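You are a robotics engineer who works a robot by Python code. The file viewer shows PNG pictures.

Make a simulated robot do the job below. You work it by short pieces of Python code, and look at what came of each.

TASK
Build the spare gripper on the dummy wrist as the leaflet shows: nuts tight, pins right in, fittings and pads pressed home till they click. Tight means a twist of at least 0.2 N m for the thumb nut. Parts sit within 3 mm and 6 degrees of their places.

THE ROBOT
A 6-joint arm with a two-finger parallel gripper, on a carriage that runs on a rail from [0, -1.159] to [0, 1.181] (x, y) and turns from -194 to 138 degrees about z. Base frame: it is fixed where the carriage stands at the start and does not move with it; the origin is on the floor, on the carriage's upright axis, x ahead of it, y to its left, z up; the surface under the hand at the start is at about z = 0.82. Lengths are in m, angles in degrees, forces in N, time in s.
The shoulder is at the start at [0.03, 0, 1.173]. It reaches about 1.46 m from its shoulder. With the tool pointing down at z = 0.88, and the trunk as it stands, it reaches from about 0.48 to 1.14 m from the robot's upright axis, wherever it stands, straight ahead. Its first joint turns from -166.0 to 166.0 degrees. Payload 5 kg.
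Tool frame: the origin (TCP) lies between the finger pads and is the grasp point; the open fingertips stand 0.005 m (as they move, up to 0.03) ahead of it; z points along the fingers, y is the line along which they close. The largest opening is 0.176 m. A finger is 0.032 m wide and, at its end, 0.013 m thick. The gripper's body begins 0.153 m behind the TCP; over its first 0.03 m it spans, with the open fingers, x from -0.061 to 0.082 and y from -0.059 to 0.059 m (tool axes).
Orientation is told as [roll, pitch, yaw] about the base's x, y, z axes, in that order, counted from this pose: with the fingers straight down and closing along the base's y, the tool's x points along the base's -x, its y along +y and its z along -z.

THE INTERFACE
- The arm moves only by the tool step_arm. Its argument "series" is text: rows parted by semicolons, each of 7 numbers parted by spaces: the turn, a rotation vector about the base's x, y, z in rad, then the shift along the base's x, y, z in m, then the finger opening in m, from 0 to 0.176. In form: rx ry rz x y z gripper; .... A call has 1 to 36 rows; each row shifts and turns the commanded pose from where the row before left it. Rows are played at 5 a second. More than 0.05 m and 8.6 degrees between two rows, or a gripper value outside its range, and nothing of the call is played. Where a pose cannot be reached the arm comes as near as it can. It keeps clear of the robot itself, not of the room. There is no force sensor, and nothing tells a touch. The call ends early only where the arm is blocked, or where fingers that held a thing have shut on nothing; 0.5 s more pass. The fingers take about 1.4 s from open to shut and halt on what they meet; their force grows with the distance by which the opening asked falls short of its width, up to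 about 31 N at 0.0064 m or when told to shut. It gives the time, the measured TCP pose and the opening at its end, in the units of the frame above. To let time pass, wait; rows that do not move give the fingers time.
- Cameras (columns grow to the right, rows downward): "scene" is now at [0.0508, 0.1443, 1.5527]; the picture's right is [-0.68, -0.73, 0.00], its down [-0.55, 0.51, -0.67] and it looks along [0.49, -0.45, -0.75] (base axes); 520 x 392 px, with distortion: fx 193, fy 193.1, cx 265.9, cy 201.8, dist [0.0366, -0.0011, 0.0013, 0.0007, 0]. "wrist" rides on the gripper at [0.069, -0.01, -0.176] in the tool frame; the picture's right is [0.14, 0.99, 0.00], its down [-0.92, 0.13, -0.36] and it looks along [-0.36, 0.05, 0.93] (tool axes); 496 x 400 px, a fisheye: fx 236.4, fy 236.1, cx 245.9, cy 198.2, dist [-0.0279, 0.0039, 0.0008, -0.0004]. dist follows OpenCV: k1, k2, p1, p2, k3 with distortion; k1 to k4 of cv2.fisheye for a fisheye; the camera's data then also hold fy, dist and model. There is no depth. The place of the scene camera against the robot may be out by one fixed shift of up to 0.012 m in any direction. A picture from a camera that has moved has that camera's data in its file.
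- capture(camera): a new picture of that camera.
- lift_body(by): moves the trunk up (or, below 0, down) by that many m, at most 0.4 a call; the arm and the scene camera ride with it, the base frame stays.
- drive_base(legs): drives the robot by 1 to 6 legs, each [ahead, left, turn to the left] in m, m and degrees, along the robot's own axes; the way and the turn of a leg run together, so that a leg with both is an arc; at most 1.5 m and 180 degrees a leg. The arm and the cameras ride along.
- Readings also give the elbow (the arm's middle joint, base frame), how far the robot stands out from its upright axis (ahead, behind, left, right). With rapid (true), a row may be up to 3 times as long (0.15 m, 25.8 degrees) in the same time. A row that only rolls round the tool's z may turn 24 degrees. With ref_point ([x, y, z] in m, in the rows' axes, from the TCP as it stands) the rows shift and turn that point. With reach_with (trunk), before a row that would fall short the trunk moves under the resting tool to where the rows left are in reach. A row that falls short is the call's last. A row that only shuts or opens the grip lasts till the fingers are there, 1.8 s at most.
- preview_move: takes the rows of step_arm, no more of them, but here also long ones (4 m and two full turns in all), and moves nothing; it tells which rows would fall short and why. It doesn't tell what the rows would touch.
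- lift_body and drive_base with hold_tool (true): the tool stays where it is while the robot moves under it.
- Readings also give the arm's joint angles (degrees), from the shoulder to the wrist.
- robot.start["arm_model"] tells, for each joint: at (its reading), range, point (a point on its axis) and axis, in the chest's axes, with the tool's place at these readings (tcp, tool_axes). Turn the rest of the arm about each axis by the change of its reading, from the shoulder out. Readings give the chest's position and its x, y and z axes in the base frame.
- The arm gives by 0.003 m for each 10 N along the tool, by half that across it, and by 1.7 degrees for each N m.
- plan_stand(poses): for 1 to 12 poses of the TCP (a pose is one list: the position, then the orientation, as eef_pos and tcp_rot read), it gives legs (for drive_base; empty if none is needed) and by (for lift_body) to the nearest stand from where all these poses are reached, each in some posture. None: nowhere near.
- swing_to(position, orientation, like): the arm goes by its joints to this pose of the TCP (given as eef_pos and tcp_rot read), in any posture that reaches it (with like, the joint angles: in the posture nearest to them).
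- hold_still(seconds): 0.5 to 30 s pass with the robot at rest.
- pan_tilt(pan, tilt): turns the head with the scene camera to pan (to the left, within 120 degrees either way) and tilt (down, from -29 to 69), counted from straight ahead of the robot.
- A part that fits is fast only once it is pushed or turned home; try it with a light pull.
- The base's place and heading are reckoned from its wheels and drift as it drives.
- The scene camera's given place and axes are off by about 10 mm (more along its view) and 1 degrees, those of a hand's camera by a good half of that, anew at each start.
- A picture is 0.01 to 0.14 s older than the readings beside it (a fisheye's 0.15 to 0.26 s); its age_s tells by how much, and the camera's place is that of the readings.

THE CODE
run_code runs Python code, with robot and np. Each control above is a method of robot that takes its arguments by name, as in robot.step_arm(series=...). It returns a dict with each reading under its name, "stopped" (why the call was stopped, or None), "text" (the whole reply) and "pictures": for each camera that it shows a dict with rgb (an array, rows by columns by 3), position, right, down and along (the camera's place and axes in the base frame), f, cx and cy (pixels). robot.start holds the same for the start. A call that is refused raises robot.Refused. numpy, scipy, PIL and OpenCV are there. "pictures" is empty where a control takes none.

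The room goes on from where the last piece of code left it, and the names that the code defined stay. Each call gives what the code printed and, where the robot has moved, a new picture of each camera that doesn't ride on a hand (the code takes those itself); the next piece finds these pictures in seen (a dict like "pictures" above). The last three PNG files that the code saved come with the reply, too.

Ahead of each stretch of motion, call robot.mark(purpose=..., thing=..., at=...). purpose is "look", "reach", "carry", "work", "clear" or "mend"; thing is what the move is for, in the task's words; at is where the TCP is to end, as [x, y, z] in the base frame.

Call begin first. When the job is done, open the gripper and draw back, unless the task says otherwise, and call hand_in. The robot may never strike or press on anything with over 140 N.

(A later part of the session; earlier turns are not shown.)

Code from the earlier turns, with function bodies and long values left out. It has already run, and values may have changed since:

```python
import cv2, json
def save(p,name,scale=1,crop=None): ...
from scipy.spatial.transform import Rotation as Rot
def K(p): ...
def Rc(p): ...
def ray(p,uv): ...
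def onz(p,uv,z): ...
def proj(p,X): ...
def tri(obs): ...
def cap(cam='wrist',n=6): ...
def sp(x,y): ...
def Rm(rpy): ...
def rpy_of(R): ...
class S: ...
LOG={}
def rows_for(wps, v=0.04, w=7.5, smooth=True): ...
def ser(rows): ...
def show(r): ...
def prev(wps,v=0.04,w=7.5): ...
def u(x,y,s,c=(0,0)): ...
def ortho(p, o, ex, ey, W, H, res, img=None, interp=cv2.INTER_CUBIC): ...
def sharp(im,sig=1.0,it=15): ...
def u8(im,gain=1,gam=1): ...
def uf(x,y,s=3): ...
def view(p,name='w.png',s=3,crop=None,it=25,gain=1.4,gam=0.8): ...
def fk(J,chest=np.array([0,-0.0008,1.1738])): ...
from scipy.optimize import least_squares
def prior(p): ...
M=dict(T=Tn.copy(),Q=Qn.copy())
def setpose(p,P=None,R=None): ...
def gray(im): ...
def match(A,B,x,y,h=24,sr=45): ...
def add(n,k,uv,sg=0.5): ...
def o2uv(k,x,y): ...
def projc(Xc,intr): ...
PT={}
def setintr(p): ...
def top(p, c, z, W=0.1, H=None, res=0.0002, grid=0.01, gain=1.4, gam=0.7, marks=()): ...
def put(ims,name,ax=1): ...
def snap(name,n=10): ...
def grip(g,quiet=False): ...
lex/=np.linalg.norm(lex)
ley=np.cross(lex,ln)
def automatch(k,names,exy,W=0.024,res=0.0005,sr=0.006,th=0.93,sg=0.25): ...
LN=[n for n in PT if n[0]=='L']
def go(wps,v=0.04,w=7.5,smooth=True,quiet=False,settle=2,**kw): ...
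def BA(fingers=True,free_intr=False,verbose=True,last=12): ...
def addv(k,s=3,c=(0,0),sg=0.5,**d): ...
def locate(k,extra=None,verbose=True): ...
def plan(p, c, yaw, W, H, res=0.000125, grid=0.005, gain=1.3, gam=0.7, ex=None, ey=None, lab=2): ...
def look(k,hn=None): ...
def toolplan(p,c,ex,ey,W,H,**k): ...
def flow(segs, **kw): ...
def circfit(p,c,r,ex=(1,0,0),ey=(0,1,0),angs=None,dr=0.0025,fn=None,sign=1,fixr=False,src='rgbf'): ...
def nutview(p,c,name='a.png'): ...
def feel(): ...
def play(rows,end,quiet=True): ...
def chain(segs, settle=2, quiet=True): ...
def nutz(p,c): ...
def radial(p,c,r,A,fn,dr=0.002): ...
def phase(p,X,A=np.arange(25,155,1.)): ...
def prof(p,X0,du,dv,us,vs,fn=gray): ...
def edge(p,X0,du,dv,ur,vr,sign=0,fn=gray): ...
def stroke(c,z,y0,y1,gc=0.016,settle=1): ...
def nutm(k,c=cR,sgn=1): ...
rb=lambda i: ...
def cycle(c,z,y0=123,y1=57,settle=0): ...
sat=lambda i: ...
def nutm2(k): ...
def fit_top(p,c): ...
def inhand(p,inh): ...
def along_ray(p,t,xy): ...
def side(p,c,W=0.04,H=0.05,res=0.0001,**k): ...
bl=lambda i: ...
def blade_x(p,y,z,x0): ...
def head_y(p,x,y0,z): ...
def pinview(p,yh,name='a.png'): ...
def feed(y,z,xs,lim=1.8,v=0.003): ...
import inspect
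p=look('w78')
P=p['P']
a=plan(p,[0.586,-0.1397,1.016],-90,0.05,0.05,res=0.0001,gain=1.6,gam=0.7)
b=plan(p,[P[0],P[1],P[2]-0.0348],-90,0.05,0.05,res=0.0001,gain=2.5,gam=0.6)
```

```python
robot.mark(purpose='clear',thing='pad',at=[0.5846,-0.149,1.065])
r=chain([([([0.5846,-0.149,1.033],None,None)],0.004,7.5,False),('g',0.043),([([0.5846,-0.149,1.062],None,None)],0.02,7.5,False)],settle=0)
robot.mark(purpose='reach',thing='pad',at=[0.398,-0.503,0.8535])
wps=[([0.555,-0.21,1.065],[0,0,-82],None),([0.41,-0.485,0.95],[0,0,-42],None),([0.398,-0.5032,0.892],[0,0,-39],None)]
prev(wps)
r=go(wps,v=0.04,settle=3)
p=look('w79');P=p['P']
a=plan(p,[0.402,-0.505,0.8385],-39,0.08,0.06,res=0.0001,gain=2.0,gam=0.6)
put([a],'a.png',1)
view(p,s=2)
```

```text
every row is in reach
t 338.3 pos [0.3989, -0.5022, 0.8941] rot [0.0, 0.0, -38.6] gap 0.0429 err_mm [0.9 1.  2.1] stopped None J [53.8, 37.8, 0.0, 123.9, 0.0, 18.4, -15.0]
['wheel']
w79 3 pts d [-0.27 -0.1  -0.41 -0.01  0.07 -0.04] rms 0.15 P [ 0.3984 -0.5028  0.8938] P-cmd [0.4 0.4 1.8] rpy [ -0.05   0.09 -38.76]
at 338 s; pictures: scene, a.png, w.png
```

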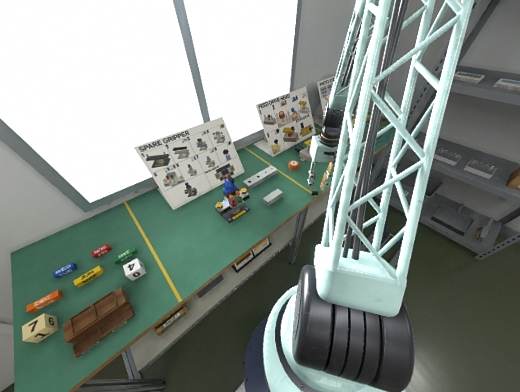

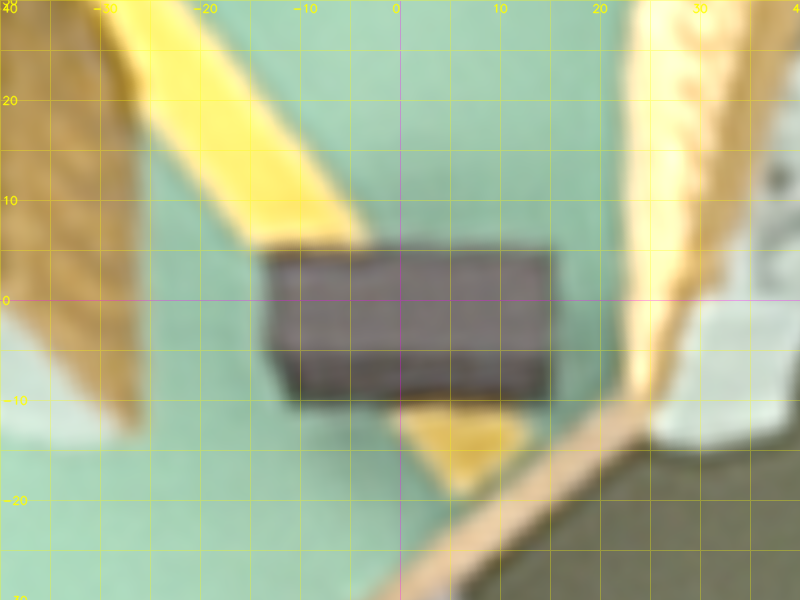

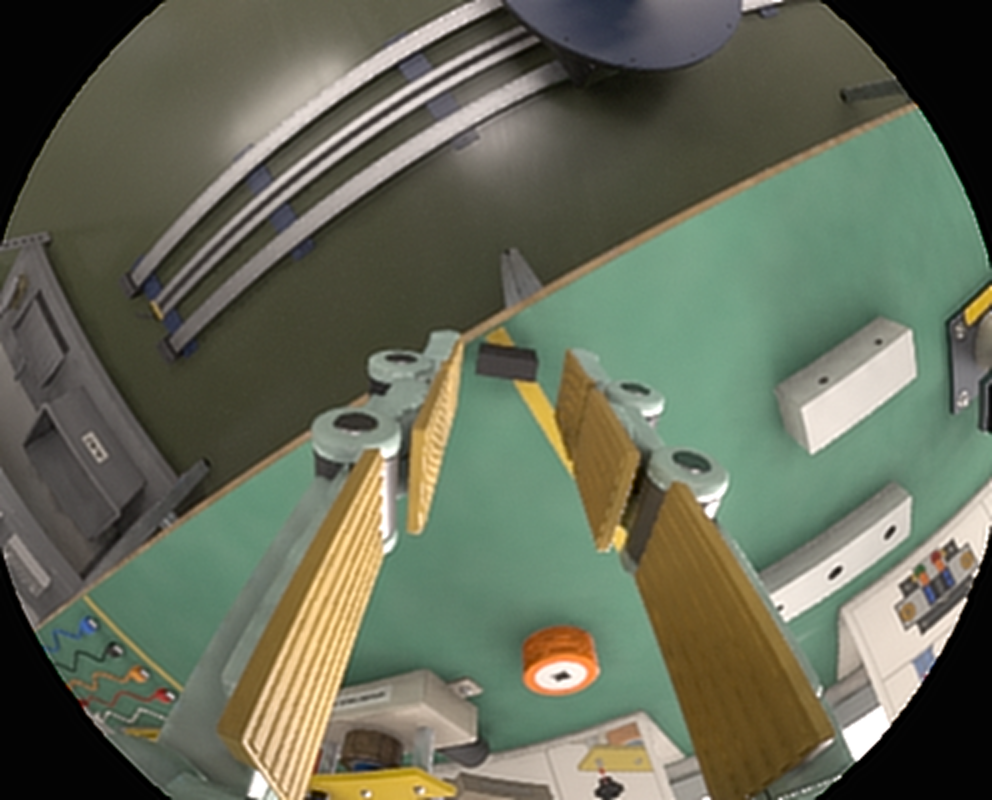

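```python
r=chain([([([0.3975,-0.5037,0.8532],None,None)],0.012,7.5,True),('wait',1),('g',0.018)],settle=1,quiet=False)
p=look('w80');P=p['P']
b=plan(p,[P[0],P[1],0.8385],-39,0.05,0.05,res=0.0001,gain=2.0,gam=0.6)
c=plan(p,[P[0],P[1],0.8195],-39,0.05,0.05,res=0.0001,gain=2.0,gam=0.6)
put([b,c],'a.png',1)
```

```text
t 340.6 pos [0.3991, -0.5026, 0.8522] rot [0.0, 0.0, -38.7] gap 0.0295 err_mm [ 1.6  1.1 -1. ] stopped None J [53.8, 41.5, 0.0, 124.1, -0.1, 14.6, -15.0]
['hole2', 'wheel']
w80 2 pts d [ 0.   -0.25 -0.02  0.    0.   -0.1 ] rms 0.11 P [ 0.3989 -0.5037  0.8527] P-cmd [ 1.4 -0.  -0.5] rpy [ -0.     0.08 -38.84]
at 341 s; pictures: scene, a.png
```

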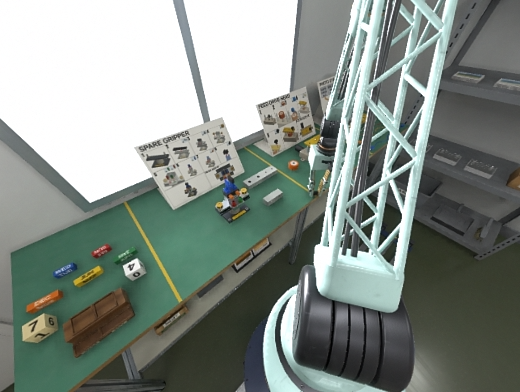

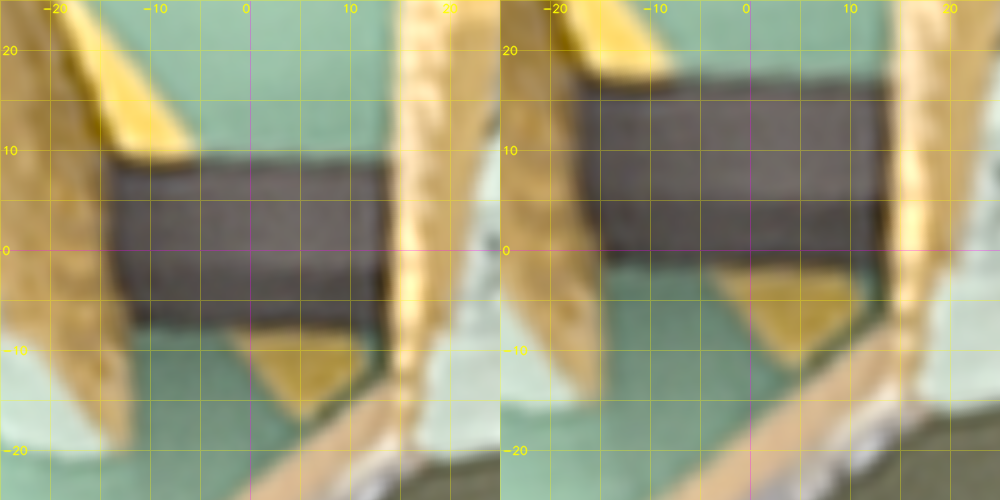

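```python
robot.mark(purpose='carry',thing='pad',at=[0.5846,-0.1268,1.032])
r=go([([0.403,-0.496,0.93],[0,0,-42],None),([0.535,-0.215,1.075],[0,0,-82],None),([0.5846,-0.1266,1.070],[0,0,-90],None)],v=0.04,settle=3)
p=look('w81');P=p['P']
a=plan(p,[0.586,-0.1397,1.016],-90,0.05,0.05,res=0.0001,gain=1.4,gam=0.8)
b=plan(p,[P[0],P[1],P[2]-0.0332],-90,0.05,0.05,res=0.0001,gain=2.5,gam=0.6)
c=plan(p,[P[0],P[1],P[2]-0.0142],-90,0.05,0.05,res=0.0001,gain=2.5,gam=0.6)
put([a,b,c],'a.png',1)
view(p,name='w.png',s=10,crop=(215,125,295,215))
```

```text
t 344.3 pos [0.5843, -0.1271, 1.0706] rot [0.1, 0.3, -90.1] gap 0.0295 err_mm [-0.3 -0.5  0.6] stopped None J [13.1, 20.2, 0.0, 125.6, 0.4, 34.1, 76.6]
['s3', 'hole1', 'hole2', 'wheel']
w81 36 pts d [ 0.2  -0.13 -0.87 -0.21  0.05  0.05] rms 0.16 P [ 0.5851 -0.1277  1.07  ] P-cmd [ 0.5 -1.1  0. ] rpy [  0.07  -0.   -89.96]
at 344 s; pictures: scene, a.png, w.png
```

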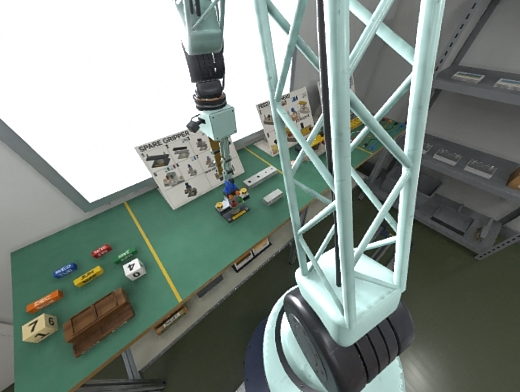

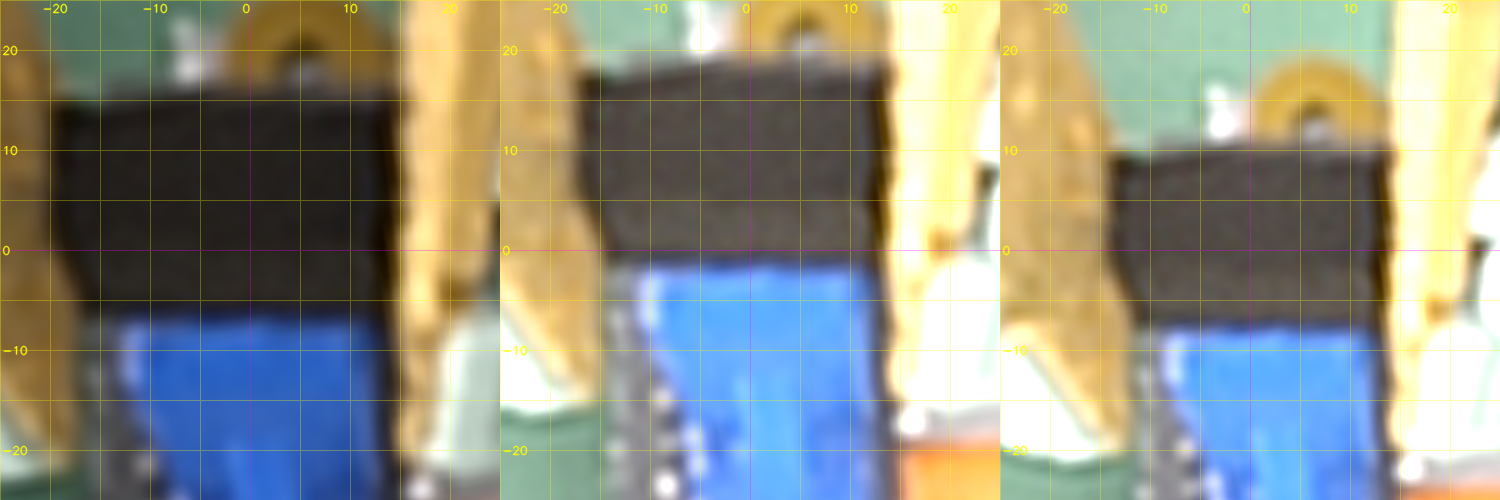

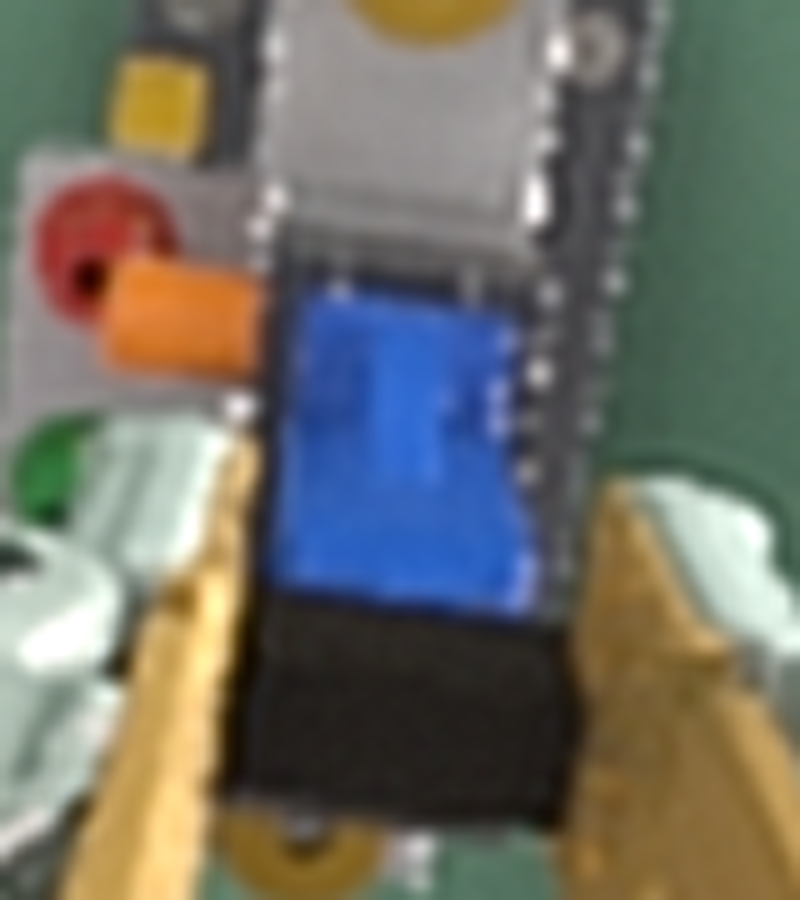

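```python
r=go([([0.5849,-0.1264,1.053],None,None)],v=0.01,settle=3)
p=look('w82');P=p['P']
a=plan(p,[0.586,-0.1397,1.016],-90,0.05,0.05,res=0.0001,gain=1.4,gam=0.8)
b=plan(p,[P[0],P[1],P[2]-0.0332],-90,0.05,0.05,res=0.0001,gain=2.5,gam=0.6)
put([a,b],'a.png',1)
```

```text
t 345.4 pos [0.5857, -0.1269, 1.0542] rot [0.1, 0.2, -90.1] gap 0.0295 err_mm [ 0.8 -0.5  1.2] stopped None J [13.0, 21.5, 0.0, 126.3, 0.3, 32.1, 76.8]
['s3', 'hole1', 'hole2', 'wheel']
w82 33 pts d [ 0.37  0.03 -0.61 -0.06  0.02  0.09] rms 0.14 P [ 0.5858 -0.1271  1.0539] P-cmd [ 0.9 -0.7  0.9] rpy [  0.07   0.08 -89.98]
at 345 s; pictures: scene, a.png
```

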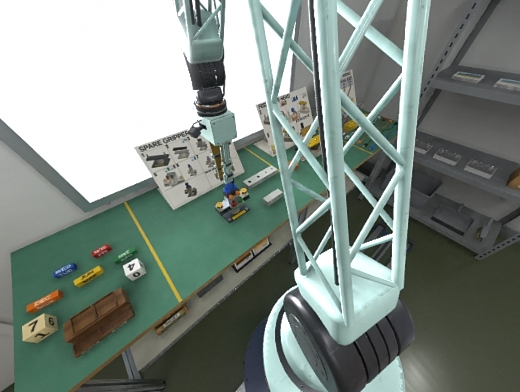

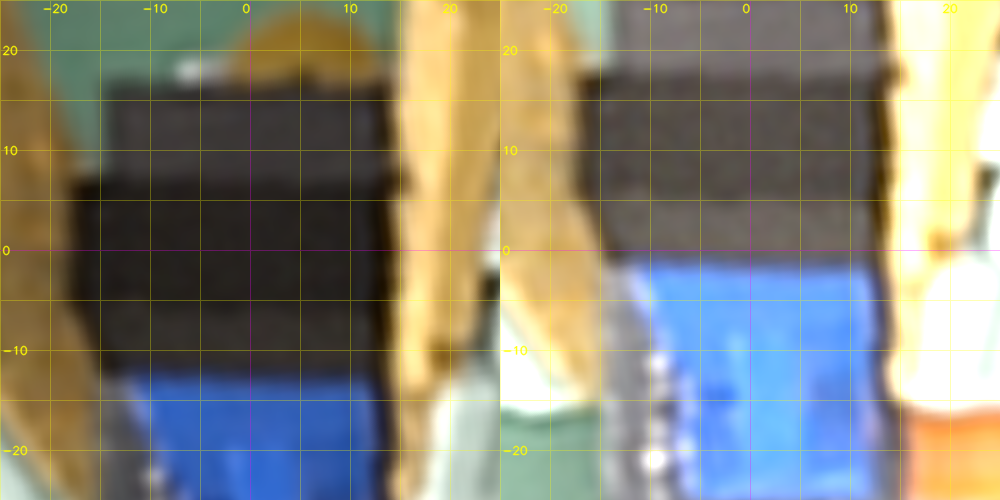

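```python
r=go([([0.5849,-0.1260,1.050],None,None),([0.5849,-0.1260,1.041],None,None)],v=0.004,smooth=False,settle=2)
P,e,a_=feel()
if e[2]<1.8:
    robot.mark(purpose='work',thing='pad',at=[0.5849,-0.1262,1.0316])
    r=go([([0.5849,-0.1262,1.0253],None,None)],v=0.003,smooth=False,settle=2)
    feel()
p=look('w83');P=p['P']
a=plan(p,[0.586,-0.1397,1.016],-90,0.05,0.05,res=0.0001,gain=1.8,gam=0.7)
b=plan(p,[P[0],P[1],P[2]-0.0332],-90,0.05,0.05,res=0.0001,gain=2.5,gam=0.6)
put([a,b],'a.png',1)
```

```text
t 346.7 pos [0.5841, -0.1255, 1.042] rot [0.1, 0.2, -90.1] gap 0.0295 err_mm [-0.8  0.5  1. ] stopped None J [12.9, 22.4, 0.0, 126.9, 0.3, 30.6, 76.8]
  P [ 0.5849 -0.1261  1.0423] err [-0.  -0.1  1.3] rot err [ 0.16 -0.09 -0.04] gap 0.0295
t 348.4 pos [0.5859, -0.1258, 1.0323] rot [0.0, 0.2, -90.1] gap 0.0295 err_mm [1.  0.4 7. ] stopped None J [12.8, 23.4, 0.0, 127.1, 0.2, 29.6, 77.0]
  P [ 0.5858 -0.1259  1.0324] err [0.9 0.3 7.1] rot err [ 0.1   0.06 -0.01] gap 0.0295
['s3', 'hole1', 'hole2', 'wheel']
w83 30 pts d [ 0.29 -0.12 -0.39 -0.05  0.01 -0.  ] rms 0.15 P [ 0.5861 -0.126   1.032 ] P-cmd [1.2 0.2 6.7] rpy [ -0.07   0.05 -90.02]
at 348 s; pictures: scene, a.png
```

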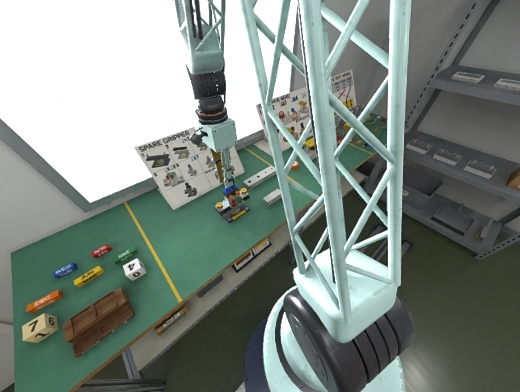

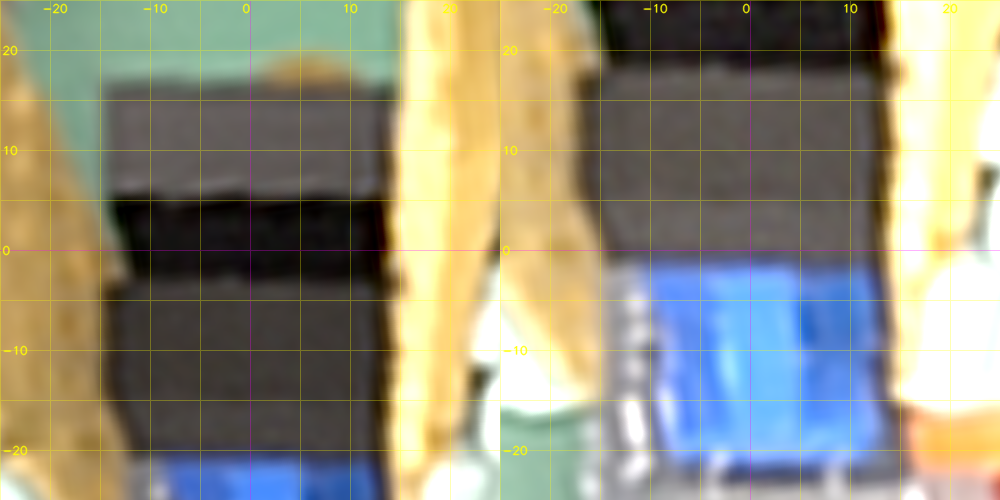

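```python
r=go([([0.5849,-0.1262,1.0351],None,None)],v=0.004,smooth=False,settle=2)
feel()
p=look('w84');P=p['P']
a=plan(p,[0.586,-0.1397,1.016],-90,0.05,0.05,res=0.0001,gain=1.8,gam=0.7)
b=plan(p,[P[0],P[1],P[2]-0.0332],-90,0.05,0.05,res=0.0001,gain=2.5,gam=0.6)
put([a,b],'a.png',1)
```

```text
t 349.5 pos [0.5842, -0.1268, 1.0357] rot [0.1, 0.2, -90.1] gap 0.0295 err_mm [-0.7 -0.6  0.6] stopped None J [12.9, 22.9, 0.0, 127.1, 0.3, 29.9, 76.8]
  P [ 0.585  -0.1264  1.0363] err [ 0.1 -0.2  1.2] rot err [ 0.18 -0.11 -0.04] gap 0.0295
['s3', 'hole1', 'hole2', 'wheel']
w84 33 pts d [ 0.72  0.16 -0.49 -0.1  -0.01  0.07] rms 0.16 P [ 0.5857 -0.1262  1.0358] P-cmd [ 0.8 -0.   0.7] rpy [  0.12   0.08 -89.97]
at 350 s; pictures: scene, a.png
```

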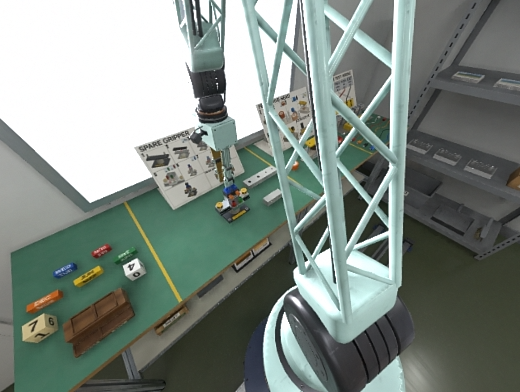

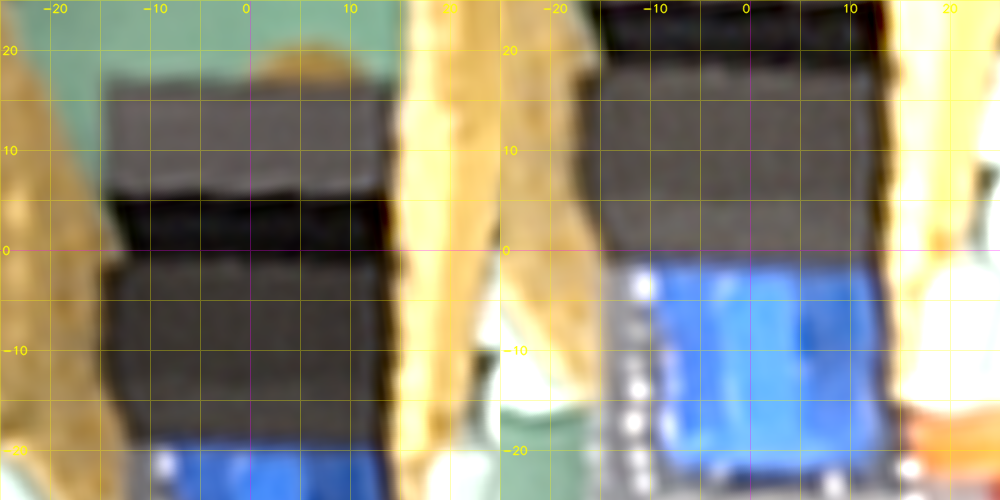

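```python
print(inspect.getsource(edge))
print(type(LOG), list(LOG)[-5:] if isinstance(LOG,dict) else len(LOG))
from scipy.ndimage import map_coordinates, gaussian_filter1d
def prof(p,c,us,vs):
    # profile along -y through c, averaged over x offsets us
    im=ortho(p,c,[-1,0,0],[0,1,0],0.04,0.06,0.0001,p['rgbf'])
    g=im.mean(2); ny,nx=g.shape
    return g[::-1,int(nx/2+us[0]*10):int(nx/2+us[1]*10)].mean(1),(np.arange(ny)-ny/2+.5)*0.1
def edges(g,x,th=0.15):
    d=np.abs(gaussian_filter1d(g,3,order=1)); m=d.max()
    return [(round(x[i],1),round(float(d[i]/m),2)) for i in range(1,len(d)-1) if d[i]>d[i-1] and d[i]>=d[i+1] and d[i]>th*m]
for k in ['w71','w72','w73','w74','w75','w76','w77','w78','w80','w81','w82','w83','w84']:
    q=LOG[k];P=q['P'];R=q['R']
    c=P+R@np.array([0,0,0.0332])
    im=ortho(q,c,-R[:,1],R[:,0],0.04,0.06,0.0001,q['rgbf']); g=im.mean(2)[::-1,120:280].mean(1); x=(np.arange(len(g))-len(g)/2+.5)*.1
    print(k,P.round(4),[e for e in edges(g,x,0.06) if -8<e[0]<22])
```

```text
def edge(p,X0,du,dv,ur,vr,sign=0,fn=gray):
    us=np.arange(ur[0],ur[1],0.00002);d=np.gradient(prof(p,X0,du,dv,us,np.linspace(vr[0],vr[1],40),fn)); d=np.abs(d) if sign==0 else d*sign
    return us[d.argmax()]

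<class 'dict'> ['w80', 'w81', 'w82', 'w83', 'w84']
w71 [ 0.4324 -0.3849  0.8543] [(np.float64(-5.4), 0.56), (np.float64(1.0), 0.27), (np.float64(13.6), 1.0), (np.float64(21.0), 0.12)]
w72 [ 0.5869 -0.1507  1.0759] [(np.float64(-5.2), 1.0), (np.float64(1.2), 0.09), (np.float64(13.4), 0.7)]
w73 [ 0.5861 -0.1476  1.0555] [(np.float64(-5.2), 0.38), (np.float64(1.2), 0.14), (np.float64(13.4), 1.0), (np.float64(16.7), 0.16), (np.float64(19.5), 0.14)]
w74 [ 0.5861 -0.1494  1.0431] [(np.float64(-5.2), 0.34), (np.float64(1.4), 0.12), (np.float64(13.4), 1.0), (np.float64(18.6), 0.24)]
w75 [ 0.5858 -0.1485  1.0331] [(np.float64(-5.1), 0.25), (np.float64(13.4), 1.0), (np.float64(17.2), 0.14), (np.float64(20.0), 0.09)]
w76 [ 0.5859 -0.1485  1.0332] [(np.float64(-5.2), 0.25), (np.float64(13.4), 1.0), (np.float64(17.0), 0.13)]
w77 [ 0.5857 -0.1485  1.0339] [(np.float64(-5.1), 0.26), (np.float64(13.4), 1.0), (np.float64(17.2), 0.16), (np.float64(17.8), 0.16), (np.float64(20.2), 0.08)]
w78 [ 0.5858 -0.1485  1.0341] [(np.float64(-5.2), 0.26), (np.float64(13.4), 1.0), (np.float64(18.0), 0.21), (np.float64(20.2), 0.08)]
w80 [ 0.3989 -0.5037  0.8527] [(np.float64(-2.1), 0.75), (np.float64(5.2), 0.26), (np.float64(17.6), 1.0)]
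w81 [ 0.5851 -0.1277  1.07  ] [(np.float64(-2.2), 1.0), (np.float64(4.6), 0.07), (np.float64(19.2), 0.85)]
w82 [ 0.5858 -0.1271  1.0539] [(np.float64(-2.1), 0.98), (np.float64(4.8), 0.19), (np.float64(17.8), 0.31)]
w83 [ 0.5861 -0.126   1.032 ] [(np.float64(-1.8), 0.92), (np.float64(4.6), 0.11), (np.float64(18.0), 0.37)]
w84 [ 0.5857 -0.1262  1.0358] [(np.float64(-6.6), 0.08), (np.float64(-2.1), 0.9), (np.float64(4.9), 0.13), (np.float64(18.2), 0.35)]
at 350 s; pictures: none, as the robot has not moved
```

```python
ims=[]
for k in ['w81','w82','w83','w84']:
    q=LOG[k]
    ims.append(plan(q,[0.586,-0.112,0.957],-90,0.07,0.04,res=0.0001,gain=1.5,gam=0.8))
    im=ortho(q,[0.586,-0.112,0.957],[-1,0,0],[0,1,0],0.04,0.04,0.0001,q['rgbf'])
    g=(im[...,2]-im[...,0])[::-1,130:270].mean(1); g2=im.mean(2)[::-1,130:270].mean(1); x=(np.arange(len(g))-len(g)/2+.5)*.1
    print(k,[(float(a),b) for a,b in edges(g,x,0.3)],[(float(a),b) for a,b in edges(g2,x,0.2)])
put([np.hstack(ims[:2]),np.hstack(ims[2:])],'a.png',0)
```

```text
w81 [(3.0, 1.0)] [(-10.2, 0.46), (-4.4, 0.79), (-0.8, 0.58), (3.0, 1.0)]
w82 [(3.4, 1.0)] [(-10.5, 0.51), (-4.6, 0.8), (-1.0, 0.42), (3.4, 1.0)]
w83 [(2.4, 1.0)] [(-11.6, 0.53), (-5.4, 0.73), (-0.8, 0.74), (2.4, 1.0), (6.8, 0.21)]
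w84 [(2.8, 1.0)] [(-11.2, 0.58), (-5.0, 0.73), (-0.8, 0.67), (2.8, 1.0)]
at 350 s; pictures: a.png
```

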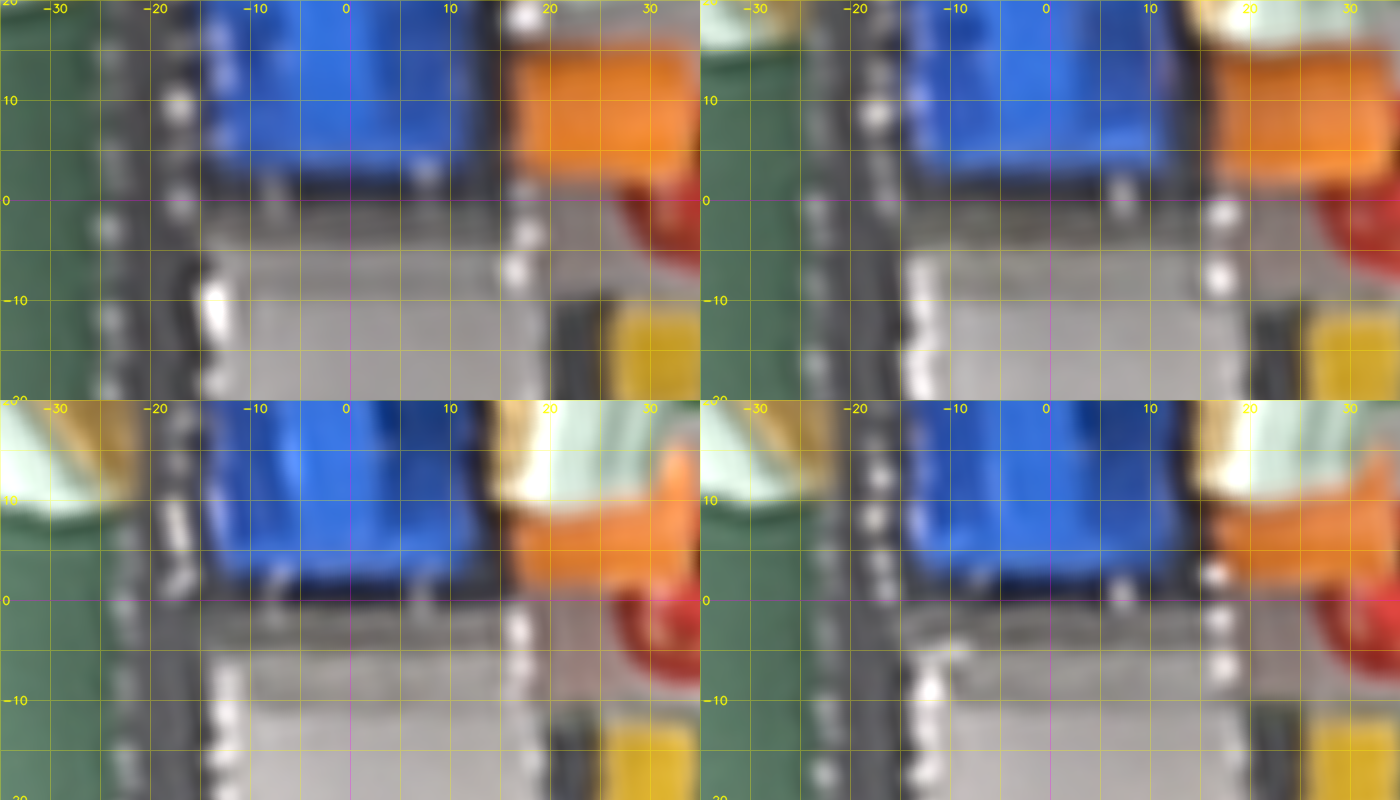

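```python
robot.mark(purpose='work',thing='pad',at=[0.5849,-0.1262,1.060])
r=go([([0.5849,-0.1262,1.060],None,None)],v=0.008,settle=3)
feel()
p=look('w85');P=p['P']
a=plan(p,[0.586,-0.1397,1.016],-90,0.05,0.05,res=0.0001,gain=1.8,gam=0.7)
b=plan(p,[P[0],P[1],P[2]-0.0332],-90,0.05,0.05,res=0.0001,gain=2.5,gam=0.6)
c=plan(p,[0.586,-0.112,0.957],-90,0.05,0.05,res=0.0001,gain=1.5,gam=0.8)
put([a,b,c],'a.png',1)
def inhand(k):
    q=LOG[k];P=q['P'];R=q['R']
    c=P+R@np.array([0,0,0.0332])
    im=ortho(q,c,-R[:,1],R[:,0],0.04,0.06,0.0001,q['rgbf']); g=im.mean(2)[::-1,120:280].mean(1); x=(np.arange(len(g))-len(g)/2+.5)*.1
    print(k,P.round(4),[(float(a),b) for a,b in edges(g,x,0.06) if -8<a<22])
    im=ortho(q,[0.586,-0.112,0.957],[-1,0,0],[0,1,0],0.04,0.04,0.0001,q['rgbf'])
    g2=im.mean(2)[::-1,130:270].mean(1); x=(np.arange(len(g2))-len(g2)/2+.5)*.1
    print('  base',[(float(a),b) for a,b in edges(g2,x,0.2)])
inhand('w85')
```

```text
t 351.2 pos [0.5849, -0.1255, 1.0616] rot [0.1, 0.2, -90.1] gap 0.0295 err_mm [0.  0.7 1.6] stopped None J [12.9, 21.0, 0.0, 125.9, 0.3, 33.1, 76.9]
  P [ 0.5856 -0.1263  1.0617] err [ 0.7 -0.1  1.7] rot err [ 0.17 -0.1  -0.02] gap 0.0295
['s3', 'hole1', 'hole2', 'wheel']
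w85 35 pts d [ 0.15 -0.02 -0.66 -0.08  0.05  0.05] rms 0.14 P [ 0.5858 -0.1264  1.061 ] P-cmd [ 0.9 -0.2  1. ] rpy [  0.05   0.09 -89.97]
w85 [ 0.5858 -0.1264  1.061 ] [(-1.8, 1.0), (4.9, 0.14), (17.8, 0.42)]
  base [(-10.4, 0.49), (-4.4, 0.85), (-1.0, 0.42), (3.0, 1.0)]
at 351 s; pictures: scene, a.png
```

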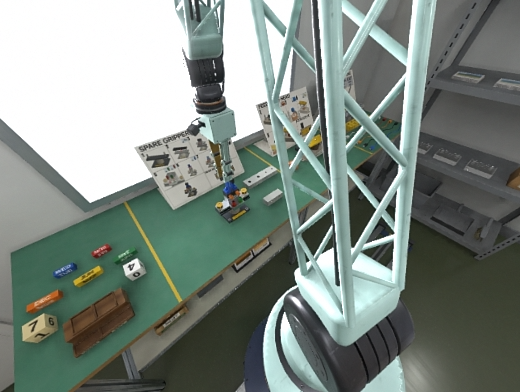

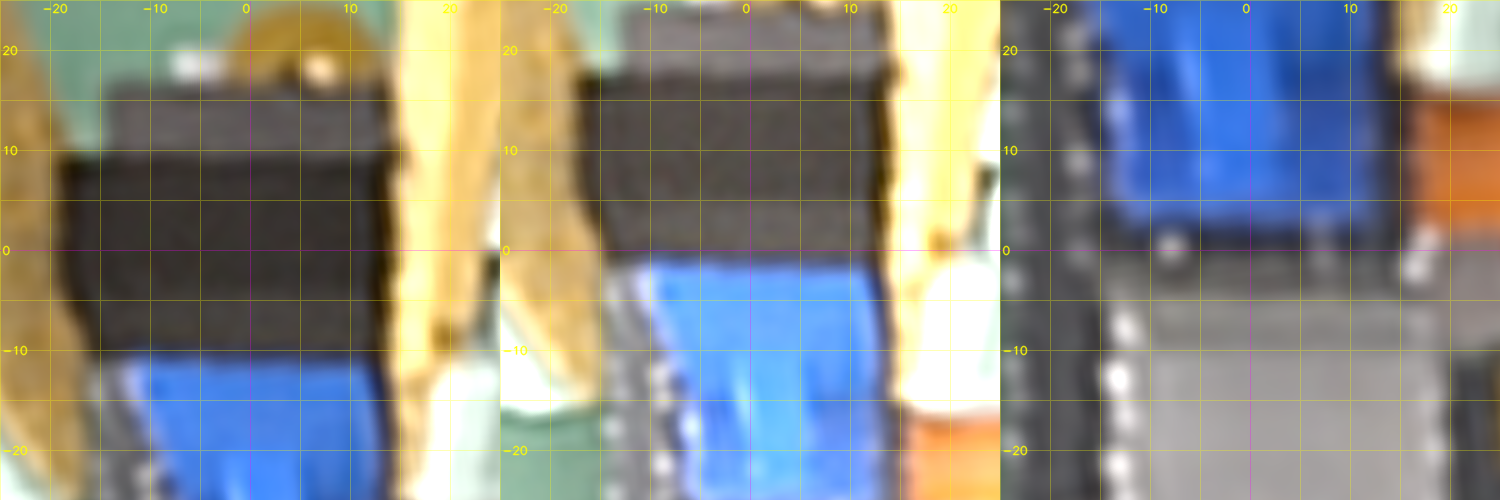

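```python
robot.mark(purpose='work',thing='pad',at=[0.5849,-0.1262,1.0316])
r=go([([0.5849,-0.1262,1.040],None,None)],v=0.005,smooth=False,settle=0)
P,e,a_=feel()
if e[2]<2.2:
    r=go([([0.5849,-0.1262,1.0246],None,None)],v=0.003,smooth=False,settle=3)
    feel()
p=look('w86');P=p['P']
a=plan(p,[0.586,-0.1397,1.016],-90,0.05,0.05,res=0.0001,gain=1.8,gam=0.7)
b=plan(p,[P[0],P[1],P[2]-0.0332],-90,0.05,0.05,res=0.0001,gain=2.5,gam=0.6)
put([a,b],'a.png',1); inhand('w86')
```

```text
t 352.4 pos [0.5844, -0.1257, 1.0402] rot [0.0, 0.2, -90.1] gap 0.0295 err_mm [-0.5  0.5  0.2] stopped None J [12.9, 22.6, 0.0, 126.8, 0.3, 30.5, 76.8]
  P [ 0.5854 -0.1265  1.041 ] err [ 0.5 -0.3  1. ] rot err [ 0.13 -0.02 -0.04] gap 0.0295
t 354.3 pos [0.5854, -0.1256, 1.0319] rot [0.0, 0.2, -90.1] gap 0.0295 err_mm [0.5 0.6 7.3] stopped None J [12.8, 23.4, 0.0, 127.1, 0.1, 29.6, 77.0]
  P [ 0.5857 -0.126   1.0322] err [0.8 0.2 7.6] rot err [0.1  0.04 0.01] gap 0.0295
['s3', 'hole1', 'hole2', 'wheel']
w86 30 pts d [ 0.19 -0.16 -0.37 -0.08  0.01 -0.04] rms 0.15 P [ 0.5859 -0.1262  1.0318] P-cmd [1.  0.  7.2] rpy [ -0.05   0.02 -90.02]
w86 [ 0.5859 -0.1262  1.0318] [(-2.0, 0.84), (4.6, 0.1), (18.2, 0.38)]
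  base [(-11.6, 0.52), (-5.4, 0.74), (-0.8, 0.74), (2.4, 1.0)]
at 354 s; pictures: scene, a.png
```

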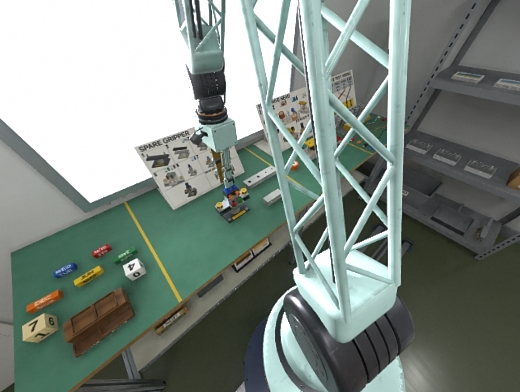

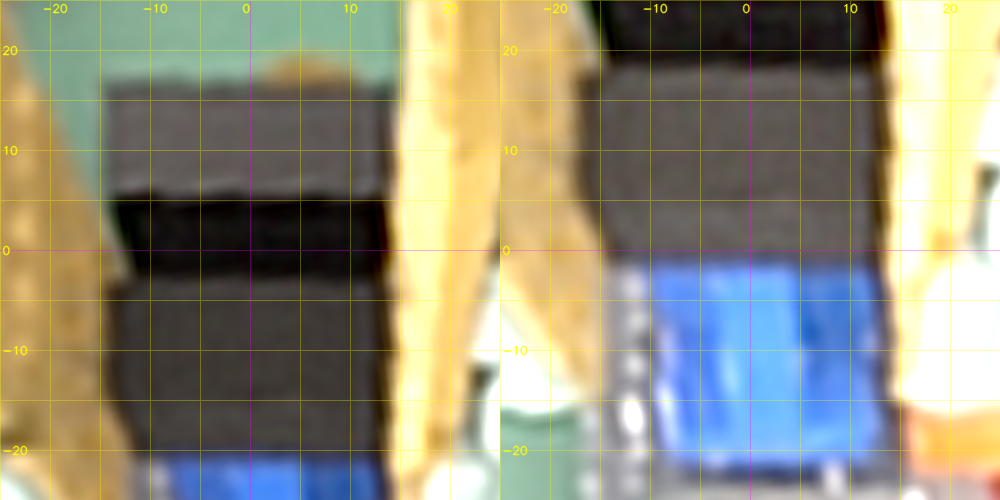

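```python
r=go([([0.5849,-0.1262,1.0315],None,None),([0.5849,-0.1262,1.0337],None,None)],v=0.0035,smooth=False,settle=2)
feel()
p=look('w87');P=p['P']; inhand('w87')
```

```text
t 355.4 pos [0.5854, -0.1262, 1.0326] rot [0.0, 0.2, -90.1] gap 0.0295 err_mm [ 0.5  0.  -1.1] stopped None J [12.9, 23.2, 0.0, 127.1, 0.2, 29.7, 76.9]
  P [ 0.5858 -0.1266  1.0331] err [ 0.9 -0.4 -0.6] rot err [ 0.13 -0.   -0.  ] gap 0.0295
['s3', 'hole1', 'hole2', 'wheel']
w87 32 pts d [ 0.01  0.26 -0.09 -0.06 -0.02  0.01] rms 0.17 P [ 0.5858 -0.1263  1.033 ] P-cmd [ 0.9 -0.1 -0.7] rpy [  0.02   0.07 -89.99]
w87 [ 0.5858 -0.1263  1.033 ] [(-1.8, 0.84), (4.6, 0.1), (18.2, 0.38)]
  base [(-11.4, 0.53), (-5.0, 0.67), (-0.6, 0.76), (2.8, 1.0)]
at 355 s; pictures: scene
```

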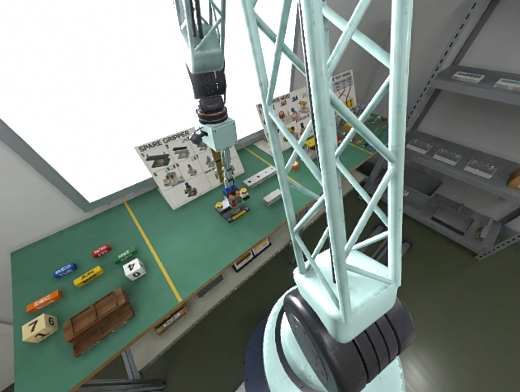

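```python
r=go([([0.5849,-0.1262,1.0350],None,None)],v=0.0035,smooth=False,settle=2)
feel()
p=look('w88');P=p['P']; inhand('w88')
```

```text
t 356.2 pos [0.585, -0.1257, 1.0356] rot [0.1, 0.2, -90.1] gap 0.0295 err_mm [0.1 0.5 0.6] stopped None J [12.9, 23.0, 0.0, 127.0, 0.3, 30.0, 76.8]
  P [ 0.5856 -0.1263  1.0366] err [ 0.7 -0.1  1.6] rot err [ 0.15 -0.05 -0.01] gap 0.0295
['s3', 'hole1', 'hole2', 'wheel']
w88 33 pts d [ 0.4   0.02 -0.8  -0.09 -0.01  0.02] rms 0.17 P [ 0.586  -0.1263  1.0358] P-cmd [ 1.1 -0.1  0.8] rpy [  0.06   0.07 -89.99]
w88 [ 0.586  -0.1263  1.0358] [(-2.1, 0.83), (5.1, 0.12), (18.2, 0.36)]
  base [(-11.2, 0.48), (-4.9, 0.66), (-0.8, 0.71), (2.8, 1.0)]
at 356 s; pictures: scene
```

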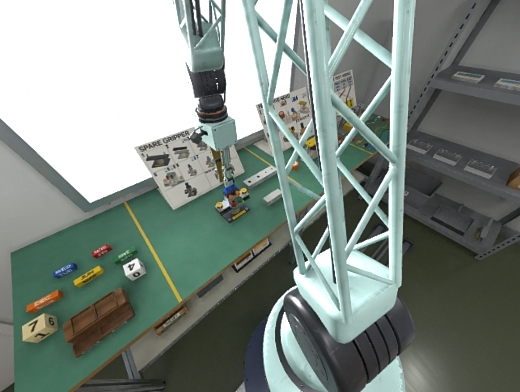

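```python
robot.mark(purpose='work',thing='pad',at=[0.5849,-0.1262,1.0316])
r=chain([([([0.5849,-0.1262,1.057],None,None)],0.008,7.5,True),('wait',1),([([0.5849,-0.1262,1.040],None,None)],0.005,7.5,False)],settle=0,quiet=False)
P,e,a_=feel()
if e[2]<2.2:
    for z in (1.033,1.028,1.022):
        r=go([([0.5849,-0.1262,z],None,None)],v=0.003,smooth=False,settle=0 if z>1.023 else 2)
        feel()
p=look('w89');P=p['P']
a=plan(p,[0.586,-0.1397,1.016],-90,0.05,0.05,res=0.0001,gain=1.8,gam=0.7)
b=plan(p,[P[0],P[1],P[2]-0.0332],-90,0.05,0.05,res=0.0001,gain=2.5,gam=0.6)
put([a,b],'a.png',1); inhand('w89')
```

```text
t 358.2 pos [0.5853, -0.1251, 1.0404] rot [0.0, 0.2, -90.1] gap 0.0295 err_mm [0.4 1.1 0.4] stopped None J [12.9, 22.6, 0.0, 126.8, 0.3, 30.6, 76.8]
  P [ 0.5856 -0.126   1.0409] err [0.7 0.2 0.9] rot err [0.11 0.02 0.  ] gap 0.0295
t 359.2 pos [0.5846, -0.1269, 1.0337] rot [0.0, 0.2, -90.1] gap 0.0295 err_mm [-0.3 -0.7  0.7] stopped None J [12.9, 23.1, 0.0, 127.1, 0.3, 29.7, 76.8]
  P [ 0.5855 -0.1269  1.0342] err [ 0.6 -0.7  1.2] rot err [ 0.15 -0.02 -0.01] gap 0.0295
t 359.7 pos [0.5856, -0.1253, 1.0319] rot [0.1, 0.2, -90.1] gap 0.0295 err_mm [0.7 0.9 3.9] stopped None J [12.8, 23.3, 0.0, 127.2, 0.2, 29.4, 77.0]
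  P [ 0.586  -0.1261  1.0327] err [1.1 0.1 4.7] rot err [ 0.12 -0.09 -0.06] gap 0.0295
t 360.6 pos [0.5859, -0.1254, 1.0317] rot [0.0, 0.2, -90.1] gap 0.0295 err_mm [1.  0.8 9.7] stopped None J [12.8, 23.4, 0.0, 127.1, 0.1, 29.6, 77.0]
  P [ 0.5861 -0.1262  1.0324] err [ 1.2 -0.  10.4] rot err [ 0.12  0.04 -0.03] gap 0.0295
['s3', 'hole1', 'hole2', 'wheel']
w89 31 pts d [-0.   -0.06 -0.47 -0.09  0.02  0.02] rms 0.16 P [ 0.5861 -0.1263  1.0319] P-cmd [ 1.2 -0.1  9.9] rpy [ -0.07   0.02 -90.01]
w89 [ 0.5861 -0.1263  1.0319] [(-1.8, 0.86), (5.1, 0.1), (18.2, 0.37)]
  base [(-11.4, 0.52), (-5.4, 0.73), (-0.8, 0.78), (2.7, 1.0)]
at 361 s; pictures: scene, a.png
```

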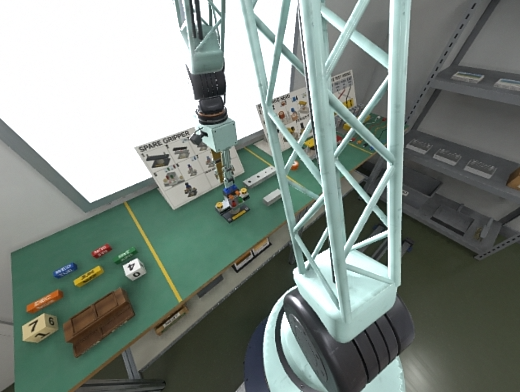

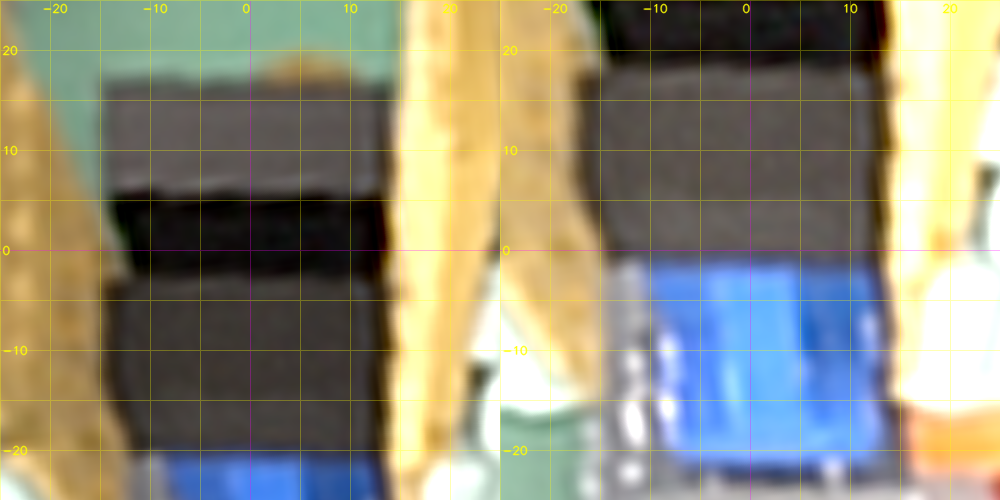

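```python
r=go([([0.5849,-0.1262,1.0310],None,None),([0.5849,-0.1262,1.0324],None,None),([0.5849,-0.1262,1.0335],None,None)],v=0.004,smooth=False,settle=2)
feel()
p=look('w90');P=p['P']; inhand('w90')
```

```text
t 361.7 pos [0.5844, -0.1262, 1.0351] rot [0.1, 0.2, -90.1] gap 0.0295 err_mm [-0.5  0.   1.6] stopped None J [12.9, 23.1, 0.0, 127.1, 0.3, 29.8, 76.8]
  P [ 0.5853 -0.1263  1.0344] err [ 0.4 -0.1  0.9] rot err [ 0.16 -0.05  0.01] gap 0.0295
['s3', 'hole1', 'hole2', 'wheel']
w90 33 pts d [ 0.56  0.   -1.05 -0.08  0.01  0.01] rms 0.17 P [ 0.5858 -0.1263  1.0333] P-cmd [ 0.9 -0.1 -0.2] rpy [  0.04   0.08 -89.98]
w90 [ 0.5858 -0.1263  1.0333] [(-1.8, 0.9), (5.1, 0.12), (18.2, 0.38)]
  base [(-11.2, 0.58), (-5.2, 0.64), (-0.6, 0.74), (2.6, 1.0)]
at 362 s; pictures: scene
```

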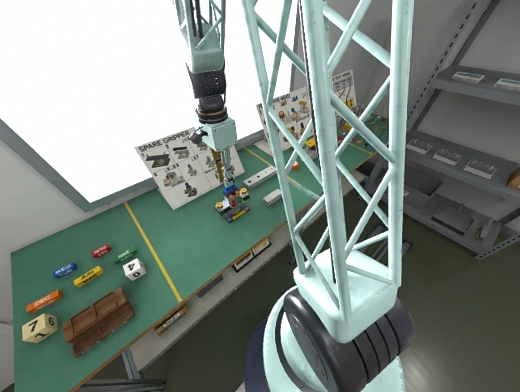

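```python
def g8(q):
    g=q['rgbf'].mean(2).astype(np.float32); g=cv2.resize(g,None,fx=2,fy=2,interpolation=cv2.INTER_CUBIC)
    g=cv2.GaussianBlur(g,(0,0),1.5)
    return np.clip(g/np.median(g[200:600,100:900])*100,0,255).astype(np.uint8)
def reg(k0,ks):
    q0=LOG[k0];a=g8(q0)
    m=np.zeros_like(a); cv2.circle(m,(492,396),440,255,-1); m[320:,200:850]=0; m[:330,:300]=0; m[150:420,400:600]=0
    pts=cv2.goodFeaturesToTrack(a,400,0.01,7,mask=m)
    uv=(pts[:,0]+.5)/2-.5
    X=onz(q0,uv,0.8195)
    d=ray(q0,uv);o=np.array(q0['position'])
    fl=X[:,0]<0.385; X[fl]=o+d[fl]*((0.05-o[2])/d[fl,2])[:,None]
    n=np.cross(lex,ley); X0=np.mean([PT[i] for i in LN if i in PT],0); t=((X0-o)@n)/(d@n); XL=o+d*t[:,None]
    lf=(t>0)&(XL[:,2]>0.8195)&(XL[:,2]<1.1); X[lf]=XL[lf]
    for k in ks:
        b=g8(LOG[k]); p2,st,er=cv2.calcOpticalFlowPyrLK(a,b,pts,None,winSize=(21,21),maxLevel=2)
        uv2=(p2[:,0]+.5)/2-.5; ok=st[:,0]>0
        def res(dd):
            P=q0['P']+dd[:3]*1e-3;R=Rot.from_rotvec(np.radians(dd[3:])).as_matrix()@q0['R']
            return (projc(((X[ok]-P)@R-M['T'])@M['Q'],M['intr'])-uv2[ok]).ravel()
        s=least_squares(res,np.zeros(6),loss='soft_l1',f_scale=0.1)
        q=LOG[k]; z=q0['P'][2]+s.x[2]*1e-3
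        print(k,ok.sum(),s.x.round(2),'z %.4f'%z,'err %.1f'%((z-q['cmd'][2])*1e3),'three',((q['P3'][:,2]-q['cmd'][2])*1e3).round(1),'med',np.median(np.abs(s.fun)).round(2))
p=look('w91')
reg('w86',['w83','w84','w87','w88','w89','w90','w91'])
reg('w76',['w74','w75','w77','w78'])
```

```text
['s3', 'hole1', 'hole2', 'wheel']
w91 33 pts d [ 0.56  0.   -1.05 -0.08  0.01  0.01] rms 0.17 P [ 0.5858 -0.1263  1.0333] P-cmd [ 0.9 -0.1 -0.2] rpy [  0.04   0.08 -89.98]
w83 152 [0.19 0.05 0.11 0.04 0.02 0.02] z 1.0319 err 6.6 three [7.  7.7 6.6] med 0.01
w84 152 [-0.19  0.37  3.88  0.01 -0.18 -0.01] z 1.0357 err 0.6 three [0.6 1.2 1.7] med 0.03
w87 152 [-0.3   0.15  0.97  0.01 -0.12 -0.01] z 1.0328 err -0.9 three [-1.1 -1.   0.1] med 0.03
w88 152 [-0.09  0.2   3.54  0.   -0.2  -0.02] z 1.0354 err 0.4 three [0.6 2.9 1.3] med 0.03
w89 152 [ 0.05  0.04 -0.11 -0.01 -0.03 -0.01] z 1.0317 err 9.7 three [ 9.7 11.7  9.9] med 0.01
w90 152 [-0.14  0.14  1.23  0.02 -0.14 -0.02] z 1.0330 err -0.5 three [ 1.6 -0.3  1.3] med 0.02
w91 152 [-0.13  0.11  1.23  0.02 -0.14 -0.01] z 1.0330 err -0.5 three [ 1.6 -0.3  1.3] med 0.02
w74 148 [ 0.42 -0.76 10.   -0.06  0.05 -0.02] z 1.0432 err 0.2 three [0.6 1.5 0.7] med 0.04
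w75 148 [ 0.02 -0.08  0.03  0.06  0.03  0.01] z 1.0332 err 3.2 three [3.3 4.3 3.7] med 0.01
w77 148 [-0.06  0.08  0.85 -0.02  0.   -0.01] z 1.0341 err -0.7 three [-0.6 -0.8 -0.1] med 0.01
w78 148 [ 0.01  0.09  0.97 -0.03  0.01 -0.02] z 1.0342 err -2.1 three [-1.8 -2.1 -1.6] med 0.01
at 362 s; pictures: none, as the robot has not moved
```

```python
def crop(k): return LOG[k]['rgbf'][125:225,210:300].astype(np.float32)
def nrm(a,b): return b*(np.median(a)/np.median(b))
rows=[]
for k0,k1 in [('w76','w78'),('w86','w87'),('w89','w90')]:
    a=crop(k0);b=nrm(a,crop(k1)); sc=255/a.max()
    d=np.clip(128+(b-a)*sc*6,0,255)
    rows.append(cv2.resize(np.hstack([a*sc,np.clip(b*sc,0,255),d]).astype(np.uint8),None,fx=4.5,fy=4.5,interpolation=cv2.INTER_CUBIC))
put(rows,'a.png',0)
```

```text
at 362 s; pictures: a.png
```

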